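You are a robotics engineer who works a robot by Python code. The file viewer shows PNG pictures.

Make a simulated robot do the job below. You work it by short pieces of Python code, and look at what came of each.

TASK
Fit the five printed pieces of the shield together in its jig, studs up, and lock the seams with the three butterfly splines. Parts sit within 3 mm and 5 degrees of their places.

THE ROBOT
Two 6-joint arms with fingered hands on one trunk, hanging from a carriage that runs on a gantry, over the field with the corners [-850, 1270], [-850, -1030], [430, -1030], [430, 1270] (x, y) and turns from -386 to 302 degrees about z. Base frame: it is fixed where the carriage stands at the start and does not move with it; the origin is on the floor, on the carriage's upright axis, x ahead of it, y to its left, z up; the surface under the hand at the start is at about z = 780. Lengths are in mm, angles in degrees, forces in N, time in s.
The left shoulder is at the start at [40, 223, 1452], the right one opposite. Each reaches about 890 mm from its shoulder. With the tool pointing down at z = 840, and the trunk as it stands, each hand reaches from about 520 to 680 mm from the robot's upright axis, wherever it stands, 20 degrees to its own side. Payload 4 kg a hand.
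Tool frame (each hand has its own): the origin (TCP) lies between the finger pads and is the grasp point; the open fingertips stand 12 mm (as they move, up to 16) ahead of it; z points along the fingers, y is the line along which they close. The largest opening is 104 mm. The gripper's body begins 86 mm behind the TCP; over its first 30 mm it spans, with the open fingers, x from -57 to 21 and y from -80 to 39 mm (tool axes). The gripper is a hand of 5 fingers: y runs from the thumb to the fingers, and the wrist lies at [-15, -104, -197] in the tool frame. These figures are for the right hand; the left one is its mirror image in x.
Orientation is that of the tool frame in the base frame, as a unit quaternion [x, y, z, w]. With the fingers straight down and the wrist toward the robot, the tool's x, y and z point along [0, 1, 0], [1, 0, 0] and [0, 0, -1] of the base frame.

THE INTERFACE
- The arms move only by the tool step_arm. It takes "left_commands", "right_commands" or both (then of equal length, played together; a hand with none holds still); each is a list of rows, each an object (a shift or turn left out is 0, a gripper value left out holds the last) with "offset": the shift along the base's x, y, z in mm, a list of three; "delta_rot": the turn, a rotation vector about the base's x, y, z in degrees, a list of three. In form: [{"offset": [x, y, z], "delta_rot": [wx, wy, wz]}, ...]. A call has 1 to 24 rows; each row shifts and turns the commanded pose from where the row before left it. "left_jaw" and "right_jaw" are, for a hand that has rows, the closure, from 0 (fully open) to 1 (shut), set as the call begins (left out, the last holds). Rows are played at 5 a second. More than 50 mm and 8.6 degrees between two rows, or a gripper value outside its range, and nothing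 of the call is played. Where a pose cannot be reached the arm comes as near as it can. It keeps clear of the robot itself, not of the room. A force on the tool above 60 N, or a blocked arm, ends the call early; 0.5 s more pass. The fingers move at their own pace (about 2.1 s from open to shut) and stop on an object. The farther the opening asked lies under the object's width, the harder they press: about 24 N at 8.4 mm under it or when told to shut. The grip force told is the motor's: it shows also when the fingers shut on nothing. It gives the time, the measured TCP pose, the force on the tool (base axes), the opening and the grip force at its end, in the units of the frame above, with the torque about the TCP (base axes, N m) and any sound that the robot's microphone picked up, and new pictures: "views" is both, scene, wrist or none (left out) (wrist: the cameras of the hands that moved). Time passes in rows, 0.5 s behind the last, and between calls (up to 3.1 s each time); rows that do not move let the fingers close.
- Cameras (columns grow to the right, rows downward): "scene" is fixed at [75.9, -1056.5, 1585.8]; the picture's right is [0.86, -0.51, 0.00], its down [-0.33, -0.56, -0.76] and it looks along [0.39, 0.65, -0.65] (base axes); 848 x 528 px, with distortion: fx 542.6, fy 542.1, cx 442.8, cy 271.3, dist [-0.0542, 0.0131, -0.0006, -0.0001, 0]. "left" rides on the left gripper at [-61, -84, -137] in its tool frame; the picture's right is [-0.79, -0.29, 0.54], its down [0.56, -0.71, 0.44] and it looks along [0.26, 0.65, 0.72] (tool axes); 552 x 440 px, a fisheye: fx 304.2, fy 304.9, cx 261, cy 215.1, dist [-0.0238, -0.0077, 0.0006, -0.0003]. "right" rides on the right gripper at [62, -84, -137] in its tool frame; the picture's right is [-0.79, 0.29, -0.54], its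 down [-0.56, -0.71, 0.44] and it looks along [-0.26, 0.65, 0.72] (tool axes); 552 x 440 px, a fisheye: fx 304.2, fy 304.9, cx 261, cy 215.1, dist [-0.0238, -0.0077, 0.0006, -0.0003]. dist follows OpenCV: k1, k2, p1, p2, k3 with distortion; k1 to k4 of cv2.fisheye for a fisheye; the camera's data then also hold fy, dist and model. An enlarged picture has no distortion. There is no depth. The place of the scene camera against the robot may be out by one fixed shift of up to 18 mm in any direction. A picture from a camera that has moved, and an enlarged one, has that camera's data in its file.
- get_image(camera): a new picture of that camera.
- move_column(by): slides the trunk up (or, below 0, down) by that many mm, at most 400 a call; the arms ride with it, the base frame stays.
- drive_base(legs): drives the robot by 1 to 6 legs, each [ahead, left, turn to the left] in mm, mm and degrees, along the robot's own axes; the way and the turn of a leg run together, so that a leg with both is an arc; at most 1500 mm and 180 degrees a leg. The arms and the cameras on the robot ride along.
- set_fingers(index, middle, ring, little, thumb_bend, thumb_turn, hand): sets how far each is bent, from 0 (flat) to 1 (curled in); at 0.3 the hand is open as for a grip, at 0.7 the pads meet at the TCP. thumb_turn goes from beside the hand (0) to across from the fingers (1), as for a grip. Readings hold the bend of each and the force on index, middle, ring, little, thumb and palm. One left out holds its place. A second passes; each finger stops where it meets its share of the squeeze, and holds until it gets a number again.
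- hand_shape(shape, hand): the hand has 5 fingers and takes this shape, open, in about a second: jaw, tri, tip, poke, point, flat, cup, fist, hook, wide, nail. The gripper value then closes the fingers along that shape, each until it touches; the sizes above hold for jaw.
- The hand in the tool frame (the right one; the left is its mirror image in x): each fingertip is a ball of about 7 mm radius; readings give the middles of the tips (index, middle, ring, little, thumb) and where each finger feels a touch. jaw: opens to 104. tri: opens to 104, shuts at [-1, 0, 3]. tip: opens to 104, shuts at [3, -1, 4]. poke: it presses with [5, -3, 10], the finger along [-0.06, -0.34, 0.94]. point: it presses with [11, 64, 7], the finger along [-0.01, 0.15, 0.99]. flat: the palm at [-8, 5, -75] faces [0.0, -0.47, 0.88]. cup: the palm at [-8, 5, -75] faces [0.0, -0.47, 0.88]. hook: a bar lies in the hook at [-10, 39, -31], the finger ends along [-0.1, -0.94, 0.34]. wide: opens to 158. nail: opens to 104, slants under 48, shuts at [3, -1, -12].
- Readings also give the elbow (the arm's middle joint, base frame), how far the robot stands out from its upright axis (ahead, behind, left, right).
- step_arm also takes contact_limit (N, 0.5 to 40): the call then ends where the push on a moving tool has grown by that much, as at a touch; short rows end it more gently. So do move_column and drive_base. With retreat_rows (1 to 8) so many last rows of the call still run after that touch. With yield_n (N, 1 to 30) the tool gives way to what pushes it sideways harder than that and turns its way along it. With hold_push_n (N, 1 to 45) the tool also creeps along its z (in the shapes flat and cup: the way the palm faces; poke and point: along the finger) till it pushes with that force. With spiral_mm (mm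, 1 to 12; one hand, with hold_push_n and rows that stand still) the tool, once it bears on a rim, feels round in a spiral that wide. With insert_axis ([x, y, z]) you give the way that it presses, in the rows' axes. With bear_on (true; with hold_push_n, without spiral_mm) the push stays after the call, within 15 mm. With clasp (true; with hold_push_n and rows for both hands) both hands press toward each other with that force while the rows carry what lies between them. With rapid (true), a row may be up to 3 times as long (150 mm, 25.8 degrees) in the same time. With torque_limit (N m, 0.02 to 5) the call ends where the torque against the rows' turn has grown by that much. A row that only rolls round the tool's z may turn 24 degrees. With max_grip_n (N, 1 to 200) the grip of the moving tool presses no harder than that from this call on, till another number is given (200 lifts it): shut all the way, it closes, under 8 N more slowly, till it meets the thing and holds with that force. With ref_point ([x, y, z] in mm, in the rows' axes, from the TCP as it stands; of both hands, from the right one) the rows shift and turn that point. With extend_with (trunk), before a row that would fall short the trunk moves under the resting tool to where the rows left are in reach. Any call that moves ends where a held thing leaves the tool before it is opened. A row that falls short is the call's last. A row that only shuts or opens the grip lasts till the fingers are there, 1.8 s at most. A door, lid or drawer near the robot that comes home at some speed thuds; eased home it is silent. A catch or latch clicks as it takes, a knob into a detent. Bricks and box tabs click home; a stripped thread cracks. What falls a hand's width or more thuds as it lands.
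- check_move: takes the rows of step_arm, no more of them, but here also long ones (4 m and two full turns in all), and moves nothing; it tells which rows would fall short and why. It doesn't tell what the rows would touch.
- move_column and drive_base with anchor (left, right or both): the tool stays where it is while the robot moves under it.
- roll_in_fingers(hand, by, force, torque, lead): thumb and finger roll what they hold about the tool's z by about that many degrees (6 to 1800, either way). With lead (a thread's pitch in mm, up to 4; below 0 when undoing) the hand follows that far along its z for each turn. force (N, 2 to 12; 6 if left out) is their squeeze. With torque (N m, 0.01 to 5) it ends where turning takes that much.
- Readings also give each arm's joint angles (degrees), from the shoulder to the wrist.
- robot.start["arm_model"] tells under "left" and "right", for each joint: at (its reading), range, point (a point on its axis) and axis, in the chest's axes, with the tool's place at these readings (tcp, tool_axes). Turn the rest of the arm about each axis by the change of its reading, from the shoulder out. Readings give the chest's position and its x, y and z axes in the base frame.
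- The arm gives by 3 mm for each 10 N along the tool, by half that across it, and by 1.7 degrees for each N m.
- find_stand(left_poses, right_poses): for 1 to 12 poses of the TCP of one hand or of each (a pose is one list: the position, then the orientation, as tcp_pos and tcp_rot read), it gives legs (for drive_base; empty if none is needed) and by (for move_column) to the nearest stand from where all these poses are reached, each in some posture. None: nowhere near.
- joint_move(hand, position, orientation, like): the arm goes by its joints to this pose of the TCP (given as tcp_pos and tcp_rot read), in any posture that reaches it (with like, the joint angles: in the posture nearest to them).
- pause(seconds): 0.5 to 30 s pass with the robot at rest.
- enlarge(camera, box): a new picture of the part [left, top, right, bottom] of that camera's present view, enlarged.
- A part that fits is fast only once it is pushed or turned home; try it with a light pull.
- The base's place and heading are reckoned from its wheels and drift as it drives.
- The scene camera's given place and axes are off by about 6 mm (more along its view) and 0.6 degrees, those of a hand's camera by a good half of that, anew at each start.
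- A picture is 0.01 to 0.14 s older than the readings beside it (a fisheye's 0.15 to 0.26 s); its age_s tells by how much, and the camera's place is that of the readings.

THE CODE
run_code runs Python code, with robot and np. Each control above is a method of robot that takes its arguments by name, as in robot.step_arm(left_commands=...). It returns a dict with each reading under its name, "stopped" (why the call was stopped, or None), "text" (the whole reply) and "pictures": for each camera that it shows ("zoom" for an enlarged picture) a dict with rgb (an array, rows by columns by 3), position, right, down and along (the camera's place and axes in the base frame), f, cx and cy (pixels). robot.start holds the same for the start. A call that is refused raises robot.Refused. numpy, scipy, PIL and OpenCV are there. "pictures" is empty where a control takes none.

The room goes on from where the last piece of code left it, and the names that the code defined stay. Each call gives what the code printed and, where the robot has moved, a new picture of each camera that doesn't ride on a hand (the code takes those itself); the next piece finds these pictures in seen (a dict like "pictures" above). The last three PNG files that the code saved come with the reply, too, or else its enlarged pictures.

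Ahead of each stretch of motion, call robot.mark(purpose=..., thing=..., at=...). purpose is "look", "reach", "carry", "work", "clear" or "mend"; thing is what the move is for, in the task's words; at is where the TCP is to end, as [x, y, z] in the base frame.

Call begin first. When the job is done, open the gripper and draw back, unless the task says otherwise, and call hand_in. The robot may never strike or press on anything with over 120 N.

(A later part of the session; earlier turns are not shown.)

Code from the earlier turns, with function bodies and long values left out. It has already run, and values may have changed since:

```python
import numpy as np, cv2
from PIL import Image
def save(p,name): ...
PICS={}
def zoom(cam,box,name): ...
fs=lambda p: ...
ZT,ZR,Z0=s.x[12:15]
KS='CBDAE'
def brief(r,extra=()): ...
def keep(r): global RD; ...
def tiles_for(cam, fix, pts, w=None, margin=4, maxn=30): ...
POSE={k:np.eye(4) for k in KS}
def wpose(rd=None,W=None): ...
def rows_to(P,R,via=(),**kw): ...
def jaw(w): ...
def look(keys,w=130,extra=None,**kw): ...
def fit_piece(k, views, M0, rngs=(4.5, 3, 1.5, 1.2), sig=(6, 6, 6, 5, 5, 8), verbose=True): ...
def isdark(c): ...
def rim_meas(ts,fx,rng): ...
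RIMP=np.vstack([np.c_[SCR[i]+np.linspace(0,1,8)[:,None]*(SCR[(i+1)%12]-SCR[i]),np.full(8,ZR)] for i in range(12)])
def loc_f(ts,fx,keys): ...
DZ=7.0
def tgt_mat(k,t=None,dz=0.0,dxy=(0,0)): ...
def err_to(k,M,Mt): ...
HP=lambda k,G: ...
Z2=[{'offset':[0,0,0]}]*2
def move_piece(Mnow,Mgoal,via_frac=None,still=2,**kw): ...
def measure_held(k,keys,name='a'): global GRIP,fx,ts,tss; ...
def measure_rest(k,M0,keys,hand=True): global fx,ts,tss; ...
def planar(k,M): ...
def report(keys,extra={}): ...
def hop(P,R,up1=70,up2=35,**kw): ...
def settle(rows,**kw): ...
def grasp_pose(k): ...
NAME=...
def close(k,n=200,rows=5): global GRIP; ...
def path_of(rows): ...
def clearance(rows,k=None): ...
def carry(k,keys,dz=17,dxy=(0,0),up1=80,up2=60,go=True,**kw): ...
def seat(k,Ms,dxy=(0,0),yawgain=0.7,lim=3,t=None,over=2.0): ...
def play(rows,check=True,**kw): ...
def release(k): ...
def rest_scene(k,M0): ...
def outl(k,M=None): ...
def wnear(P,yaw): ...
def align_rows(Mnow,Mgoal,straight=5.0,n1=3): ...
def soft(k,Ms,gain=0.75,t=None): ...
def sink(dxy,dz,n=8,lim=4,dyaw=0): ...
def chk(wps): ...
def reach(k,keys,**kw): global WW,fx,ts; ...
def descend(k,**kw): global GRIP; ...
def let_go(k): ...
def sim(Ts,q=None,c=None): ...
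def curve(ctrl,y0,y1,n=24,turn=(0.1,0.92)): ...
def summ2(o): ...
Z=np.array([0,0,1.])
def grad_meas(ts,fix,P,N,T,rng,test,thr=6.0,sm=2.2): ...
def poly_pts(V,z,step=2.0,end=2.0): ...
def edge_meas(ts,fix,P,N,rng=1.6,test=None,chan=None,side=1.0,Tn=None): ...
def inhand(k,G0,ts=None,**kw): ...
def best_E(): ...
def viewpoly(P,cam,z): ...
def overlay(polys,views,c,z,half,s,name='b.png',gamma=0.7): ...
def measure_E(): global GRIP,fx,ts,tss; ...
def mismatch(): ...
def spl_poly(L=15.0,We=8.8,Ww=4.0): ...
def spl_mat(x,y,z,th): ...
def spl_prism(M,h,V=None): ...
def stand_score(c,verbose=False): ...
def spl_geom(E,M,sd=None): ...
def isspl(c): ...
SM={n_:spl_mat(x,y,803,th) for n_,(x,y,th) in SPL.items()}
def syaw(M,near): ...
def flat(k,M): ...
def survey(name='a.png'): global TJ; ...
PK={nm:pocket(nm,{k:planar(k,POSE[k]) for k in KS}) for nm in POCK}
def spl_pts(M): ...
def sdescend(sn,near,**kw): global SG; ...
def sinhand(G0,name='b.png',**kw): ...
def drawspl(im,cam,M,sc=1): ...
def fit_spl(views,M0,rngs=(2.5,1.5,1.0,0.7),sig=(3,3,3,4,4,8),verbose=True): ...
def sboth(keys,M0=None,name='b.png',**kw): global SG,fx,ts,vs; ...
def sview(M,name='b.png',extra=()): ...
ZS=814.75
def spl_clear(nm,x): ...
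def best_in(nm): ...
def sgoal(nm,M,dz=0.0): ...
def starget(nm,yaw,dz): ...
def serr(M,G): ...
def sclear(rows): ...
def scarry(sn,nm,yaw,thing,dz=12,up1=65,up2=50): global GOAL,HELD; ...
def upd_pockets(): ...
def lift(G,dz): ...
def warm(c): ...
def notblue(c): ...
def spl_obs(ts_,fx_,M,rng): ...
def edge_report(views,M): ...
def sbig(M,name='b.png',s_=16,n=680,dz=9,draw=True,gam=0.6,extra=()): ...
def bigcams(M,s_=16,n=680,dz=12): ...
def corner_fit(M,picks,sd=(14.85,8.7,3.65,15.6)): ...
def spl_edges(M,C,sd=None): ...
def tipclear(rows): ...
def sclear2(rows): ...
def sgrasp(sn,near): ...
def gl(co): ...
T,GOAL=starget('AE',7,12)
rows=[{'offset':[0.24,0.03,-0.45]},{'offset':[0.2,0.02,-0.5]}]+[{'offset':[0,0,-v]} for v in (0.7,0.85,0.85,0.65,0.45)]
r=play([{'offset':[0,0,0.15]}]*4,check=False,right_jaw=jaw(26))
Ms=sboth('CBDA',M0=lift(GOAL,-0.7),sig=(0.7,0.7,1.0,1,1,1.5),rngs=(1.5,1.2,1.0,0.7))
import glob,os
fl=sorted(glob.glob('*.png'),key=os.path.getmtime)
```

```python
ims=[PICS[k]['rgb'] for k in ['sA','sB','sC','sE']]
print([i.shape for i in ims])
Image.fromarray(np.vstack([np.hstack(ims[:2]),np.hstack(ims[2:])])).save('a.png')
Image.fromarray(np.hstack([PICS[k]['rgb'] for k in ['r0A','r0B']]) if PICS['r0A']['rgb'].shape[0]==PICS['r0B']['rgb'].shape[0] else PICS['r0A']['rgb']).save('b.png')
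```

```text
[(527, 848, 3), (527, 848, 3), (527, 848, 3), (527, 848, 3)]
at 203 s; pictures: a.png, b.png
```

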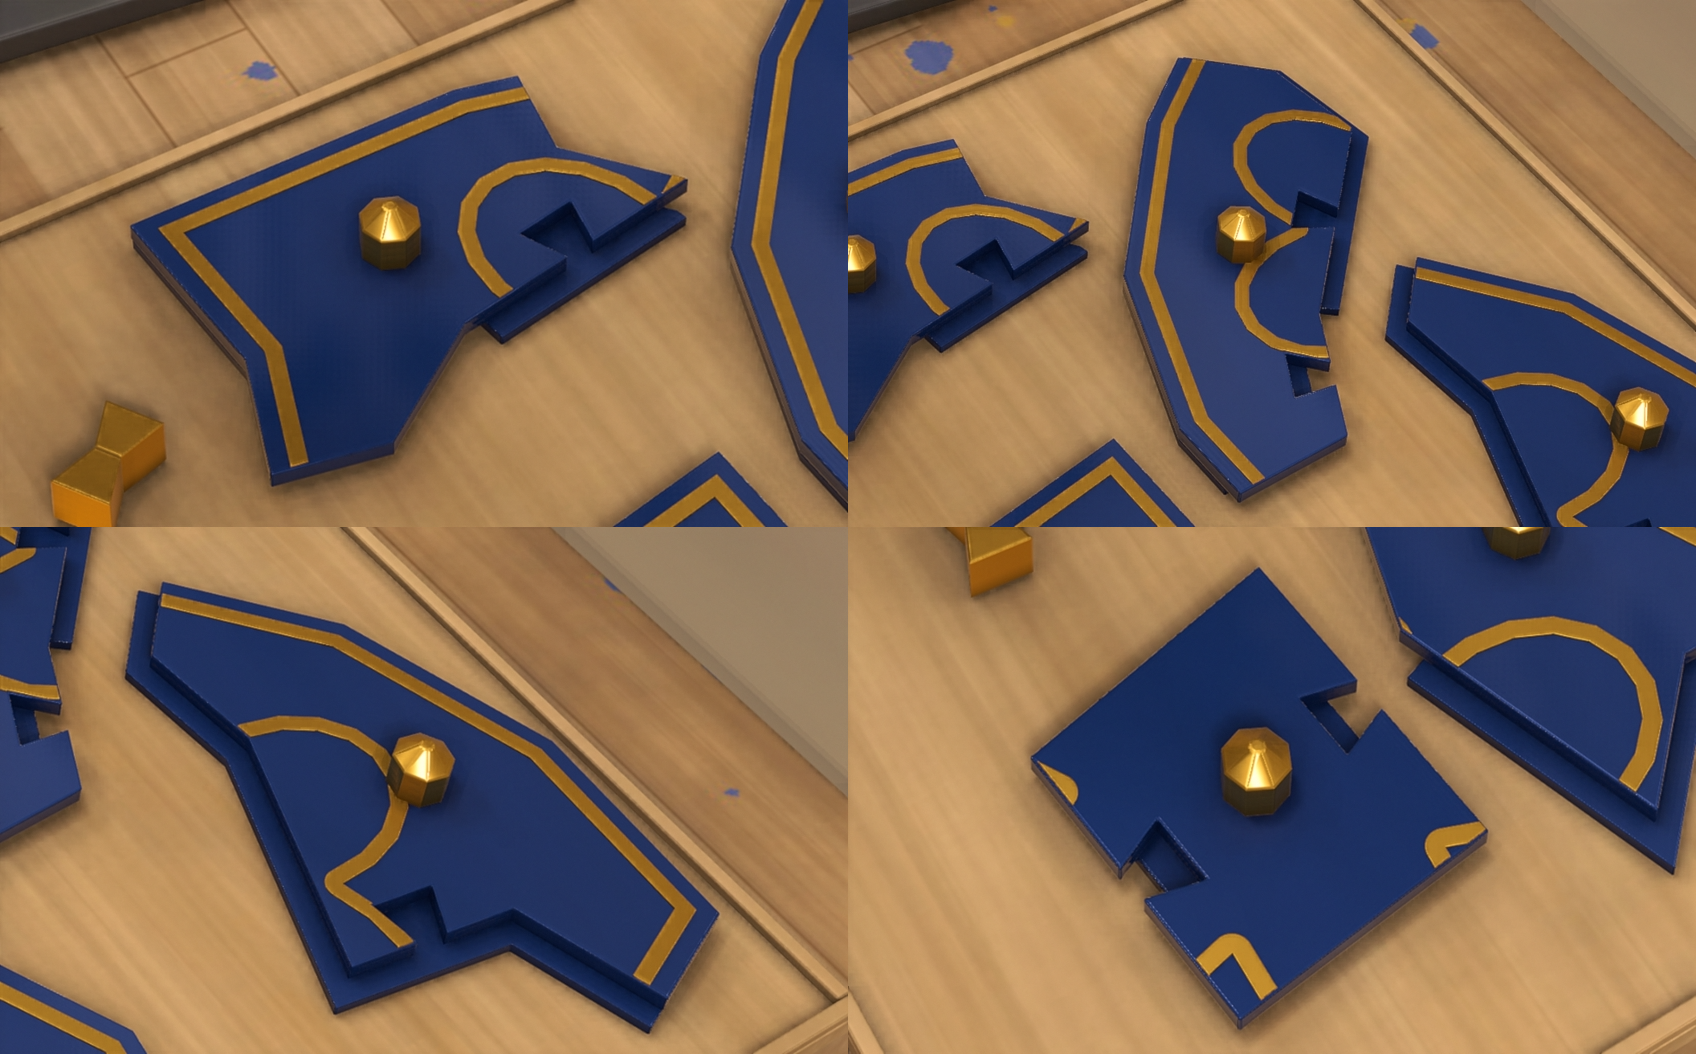

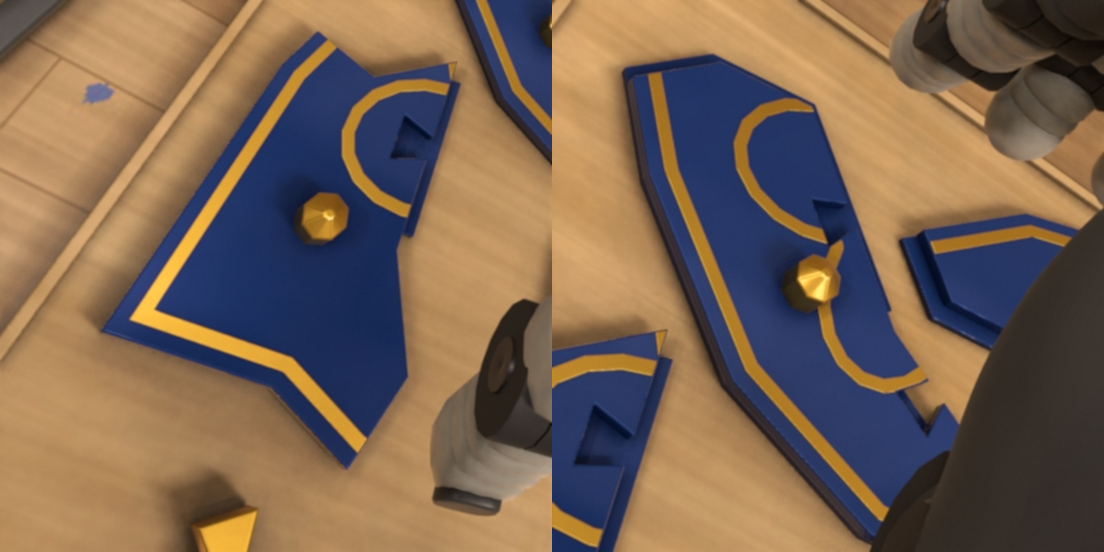

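```python
survey()
p,R_=wpose(); Pend=np.array([330,-235,960.])
robot.mark(purpose='clear',thing='shield',at=Pend.tolist())
r=play([{'offset':[0,0,v]} for v in (4,9,13,14)],check=False)
rows=rows_to(Pend,R_,via=[wpose()[0]+70*Z],vmax=26,ramp=2.5)
print(len(rows)); r=settle(rows,right_jaw=0.0,max_grip_n=200)
survey()
zoom('scene',[285,195,485,345],'b')
```

```text
C [ 0.23  0.3  -0.08]
B [-0.78  0.08  0.07]
D [ 0.19  0.37 -0.06]
A [-0.53  0.   -0.01]
E [-0.17  0.26  0.09]
CB centre [ 352.22 -193.3 ] axis 111.88 halves apart: along 0.10 across 1.07
BE centre [ 424.37 -181.78] axis -87.13 halves apart: along -0.12 across 0.53
AE centre [ 433.9  -261.54] axis 92.41 halves apart: along 0.23 across -0.41
t 203.8 stop None pos [ 434.7 -262.6  859.5] yaw 5.53 tilt [-0.54 -2.3 ] F [-0.4, -0.8, 0.2] w 26.8 grip 0.1 ff [0.0, 0.0, 0.1, 0.0, 0.1, 0.0] q [11.6, 5.5, 0.0, 76.8, -13.8, -53.5, 30.3]
9
t 206.2 stop None pos [ 330.  -236.4  961.8] yaw 5.53 tilt [-0.54 -2.3 ] F [-0.1, -0.7, -0.2] w 97.7 grip 0.2 ff [0.0, 0.1, 0.1, 0.1, 0.1, 0.0] q [1.2, -7.5, 0.0, 109.3, -23.1, -74.1, 21.7]
C [ 0.24  0.3  -0.07]
B [-0.72  0.1   0.05]
D [ 0.18  0.32 -0.06]
A [-0.53  0.02 -0.03]
E [-0.02  0.06  0.08]
CB centre [ 352.25 -193.28] axis 111.77 halves apart: along 0.12 across 1.01
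BE centre [ 424.48 -181.87] axis -86.96 halves apart: along 0.09 across 0.63
AE centre [ 433.97 -261.62] axis 92.16 halves apart: along -0.01 across -0.54
at 209 s; pictures: scene, b.png
```

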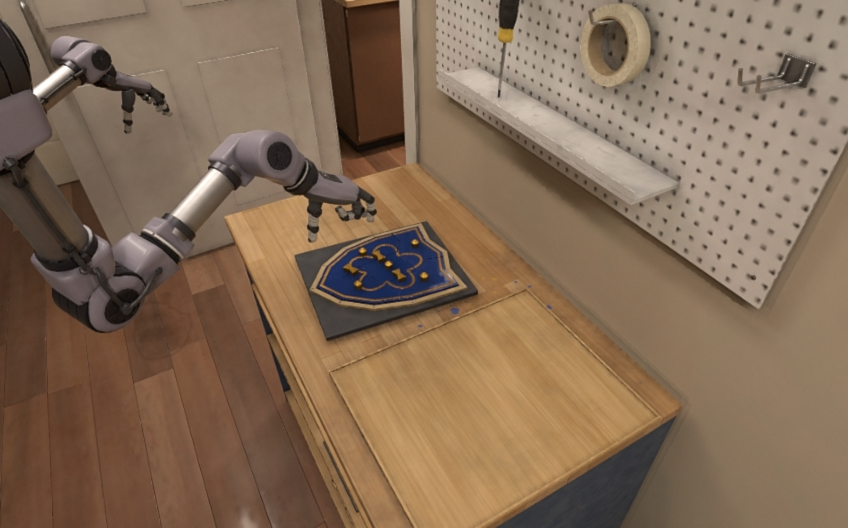

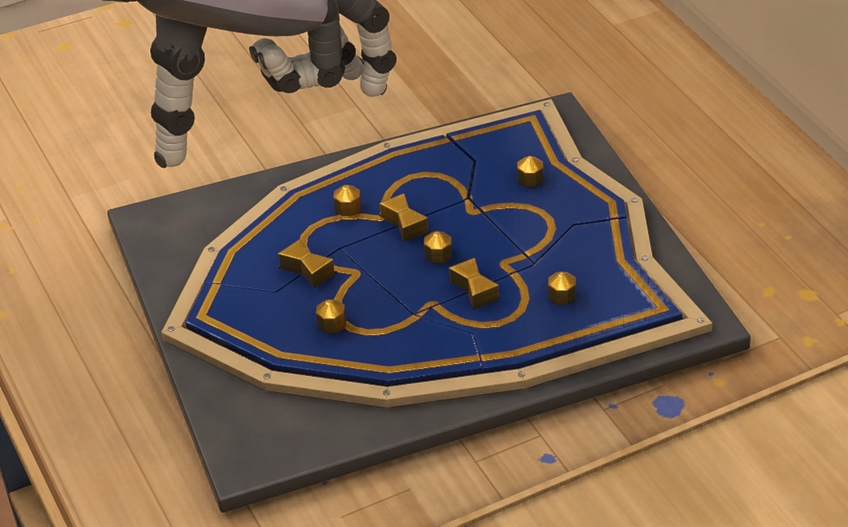

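```python
ts,fx,bb=look('CBDAE',w=110,extra=RIMP,sig=(3,3,3,0.4,0.4,0.6),rngs=(5,3,1.5,1.2)); save(bb,'a.png')
for k in KS:
    Mk=fit_piece(k,[(TJ,fs),(ts,fx)],POSE[k],rngs=(1.5,1.2,0.9),sig=(3,3,3,3,3,3),verbose=False); print(k,NAME[k],err_to(k,Mk,tgt_mat(k)).round(2))
upd_pockets(); SEATED=True; out=[]
for sn,nm in [('S1','CB'),('S3','BE'),('S2','AE')]:
    M0=SM[sn]
    t1,_=tiles_for('right',fx,spl_pts(M0),w=92,margin=12); t2,_=tiles_for('scene',fs,spl_pts(M0),margin=25); vs=[(t2,fs),(t1,fx)]
    Mk=fit_spl(vs,M0,sig=(1.5,1.5,1.5,2,2,3),rngs=(1.5,1.2,1.0,0.7))
    print(sn,nm,'top',Mk[:3,3],'axis',np.degrees(np.arctan2(Mk[1,0],Mk[0,0])).round(1),'lean',np.degrees(Mk[:2,2]),'pocket',best_in(nm))
    sbig(Mk,name='c.png',s_=10,n=440,dz=6,draw=False); out.append(np.array(Image.open('c.png')))
Image.fromarray(np.vstack(out)).save('c.png')
```

```text
localize n 1802 rim 118 screws 9 rms 0.092 corr [ 0.77  0.61  1.44 -0.08  0.19  0.13] sd [0.04 0.06 0.06 0.02 0.02 0.01]
tiles 7 tool [ 330.34 -234.78  960.46] [-0.39 -2.17  5.49] reading [ 330.  -236.4  961.8] [-0.54 -2.3   5.53]
C bottom-right piece of the shield [ 0.25  0.32 -0.01  0.04 -0.02 -0.07]
B bottom-left piece of the shield [-0.7   0.09  0.01  0.09 -0.03  0.02]
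D top-left piece of the shield [ 0.16  0.29  0.03  0.04 -0.03 -0.04]
A top-right piece of the shield [-0.53  0.05  0.01  0.07 -0.03 -0.03]
E centre piece of the shield [-0.06  0.06  0.05  0.08 -0.09  0.04]
CB [ 352.35 -193.2   112.13] 0.3417906262398539
BE [ 424.38 -181.92  -86.39] 0.4342649125075596
AE [ 433.98 -261.62   92.25] 0.4536963743413696
spline n [65, 50] rms 0.151 corr [-0.91 -0.41  0.27  1.08 -2.23  1.33] sd [0.06 0.06 0.08 0.43 0.53 0.26]
S1 CB top [ 352.33 -193.22  814.32] axis -70.0 lean [-2.22 -1.11] pocket [ 352.35 -193.2   112.13]
spline n [56, 55] rms 0.131 corr [-0.14 -0.29  0.14  0.61 -2.88  0.21] sd [0.07 0.05 0.09 0.35 0.58 0.27]
S3 BE top [ 424.36 -182.29  814.04] axis -85.4 lean [-2.88 -0.62] pocket [ 424.38 -181.92  -86.39]
spline n [60, 72] rms 0.190 corr [-0.33 -0.27  0.2   0.43 -2.34 -0.11] sd [0.06 0.05 0.07 0.32 0.56 0.23]
S2 AE top [ 433.92 -262.07  814.1 ] axis 91.9 lean [-2.34 -0.43] pocket [ 433.98 -261.62   92.25]
at 221 s; pictures: a.png, c.png
```

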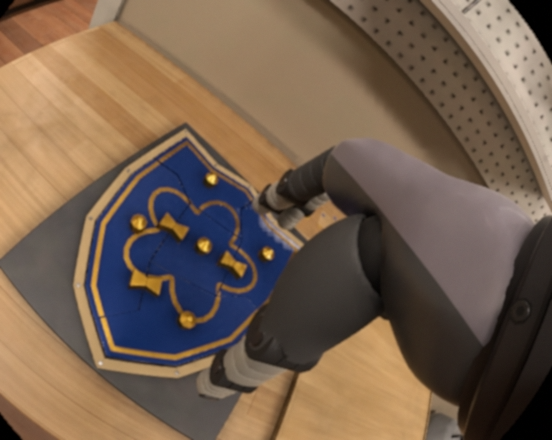

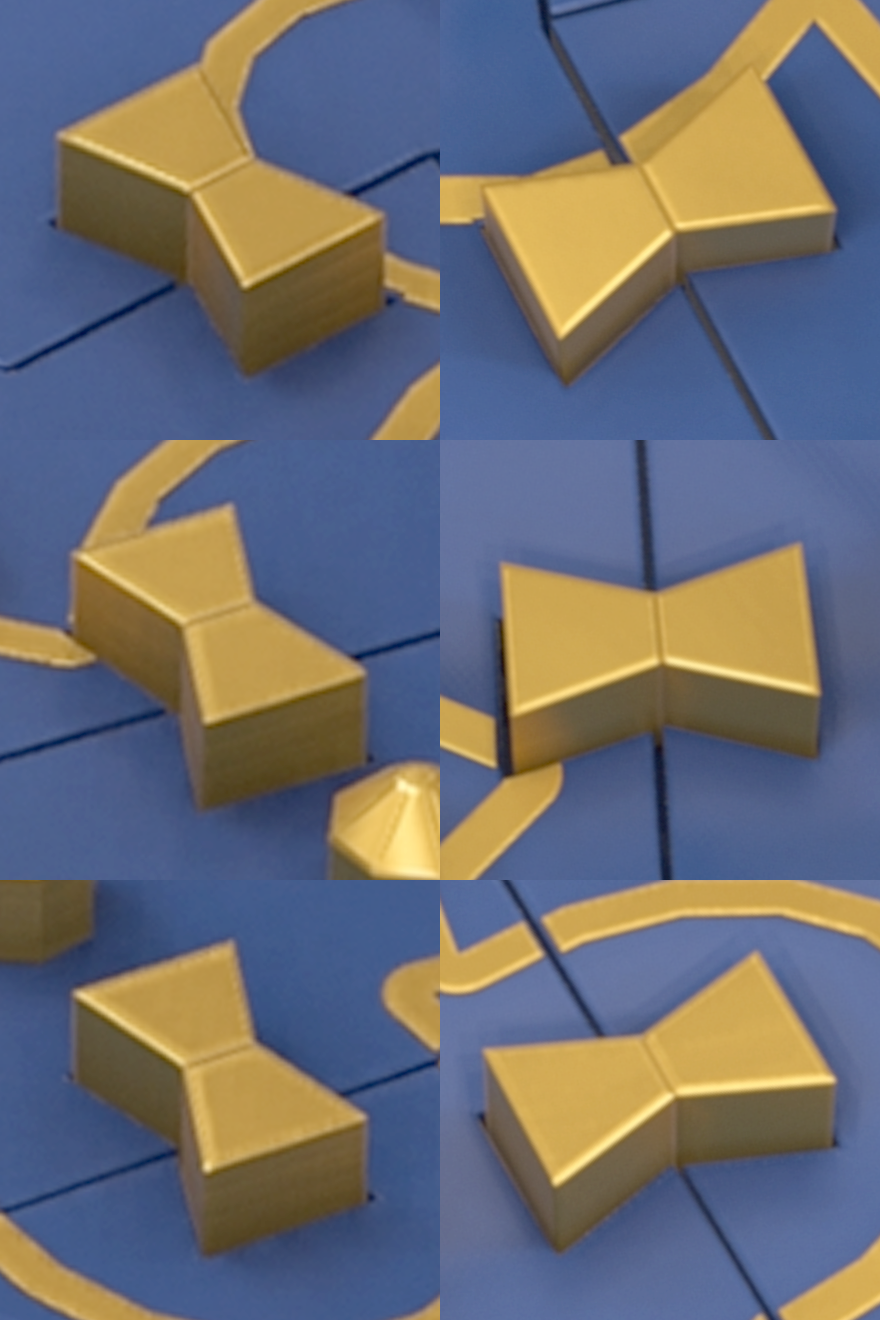

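Request:
hand_in()

```text
Handed in.
```

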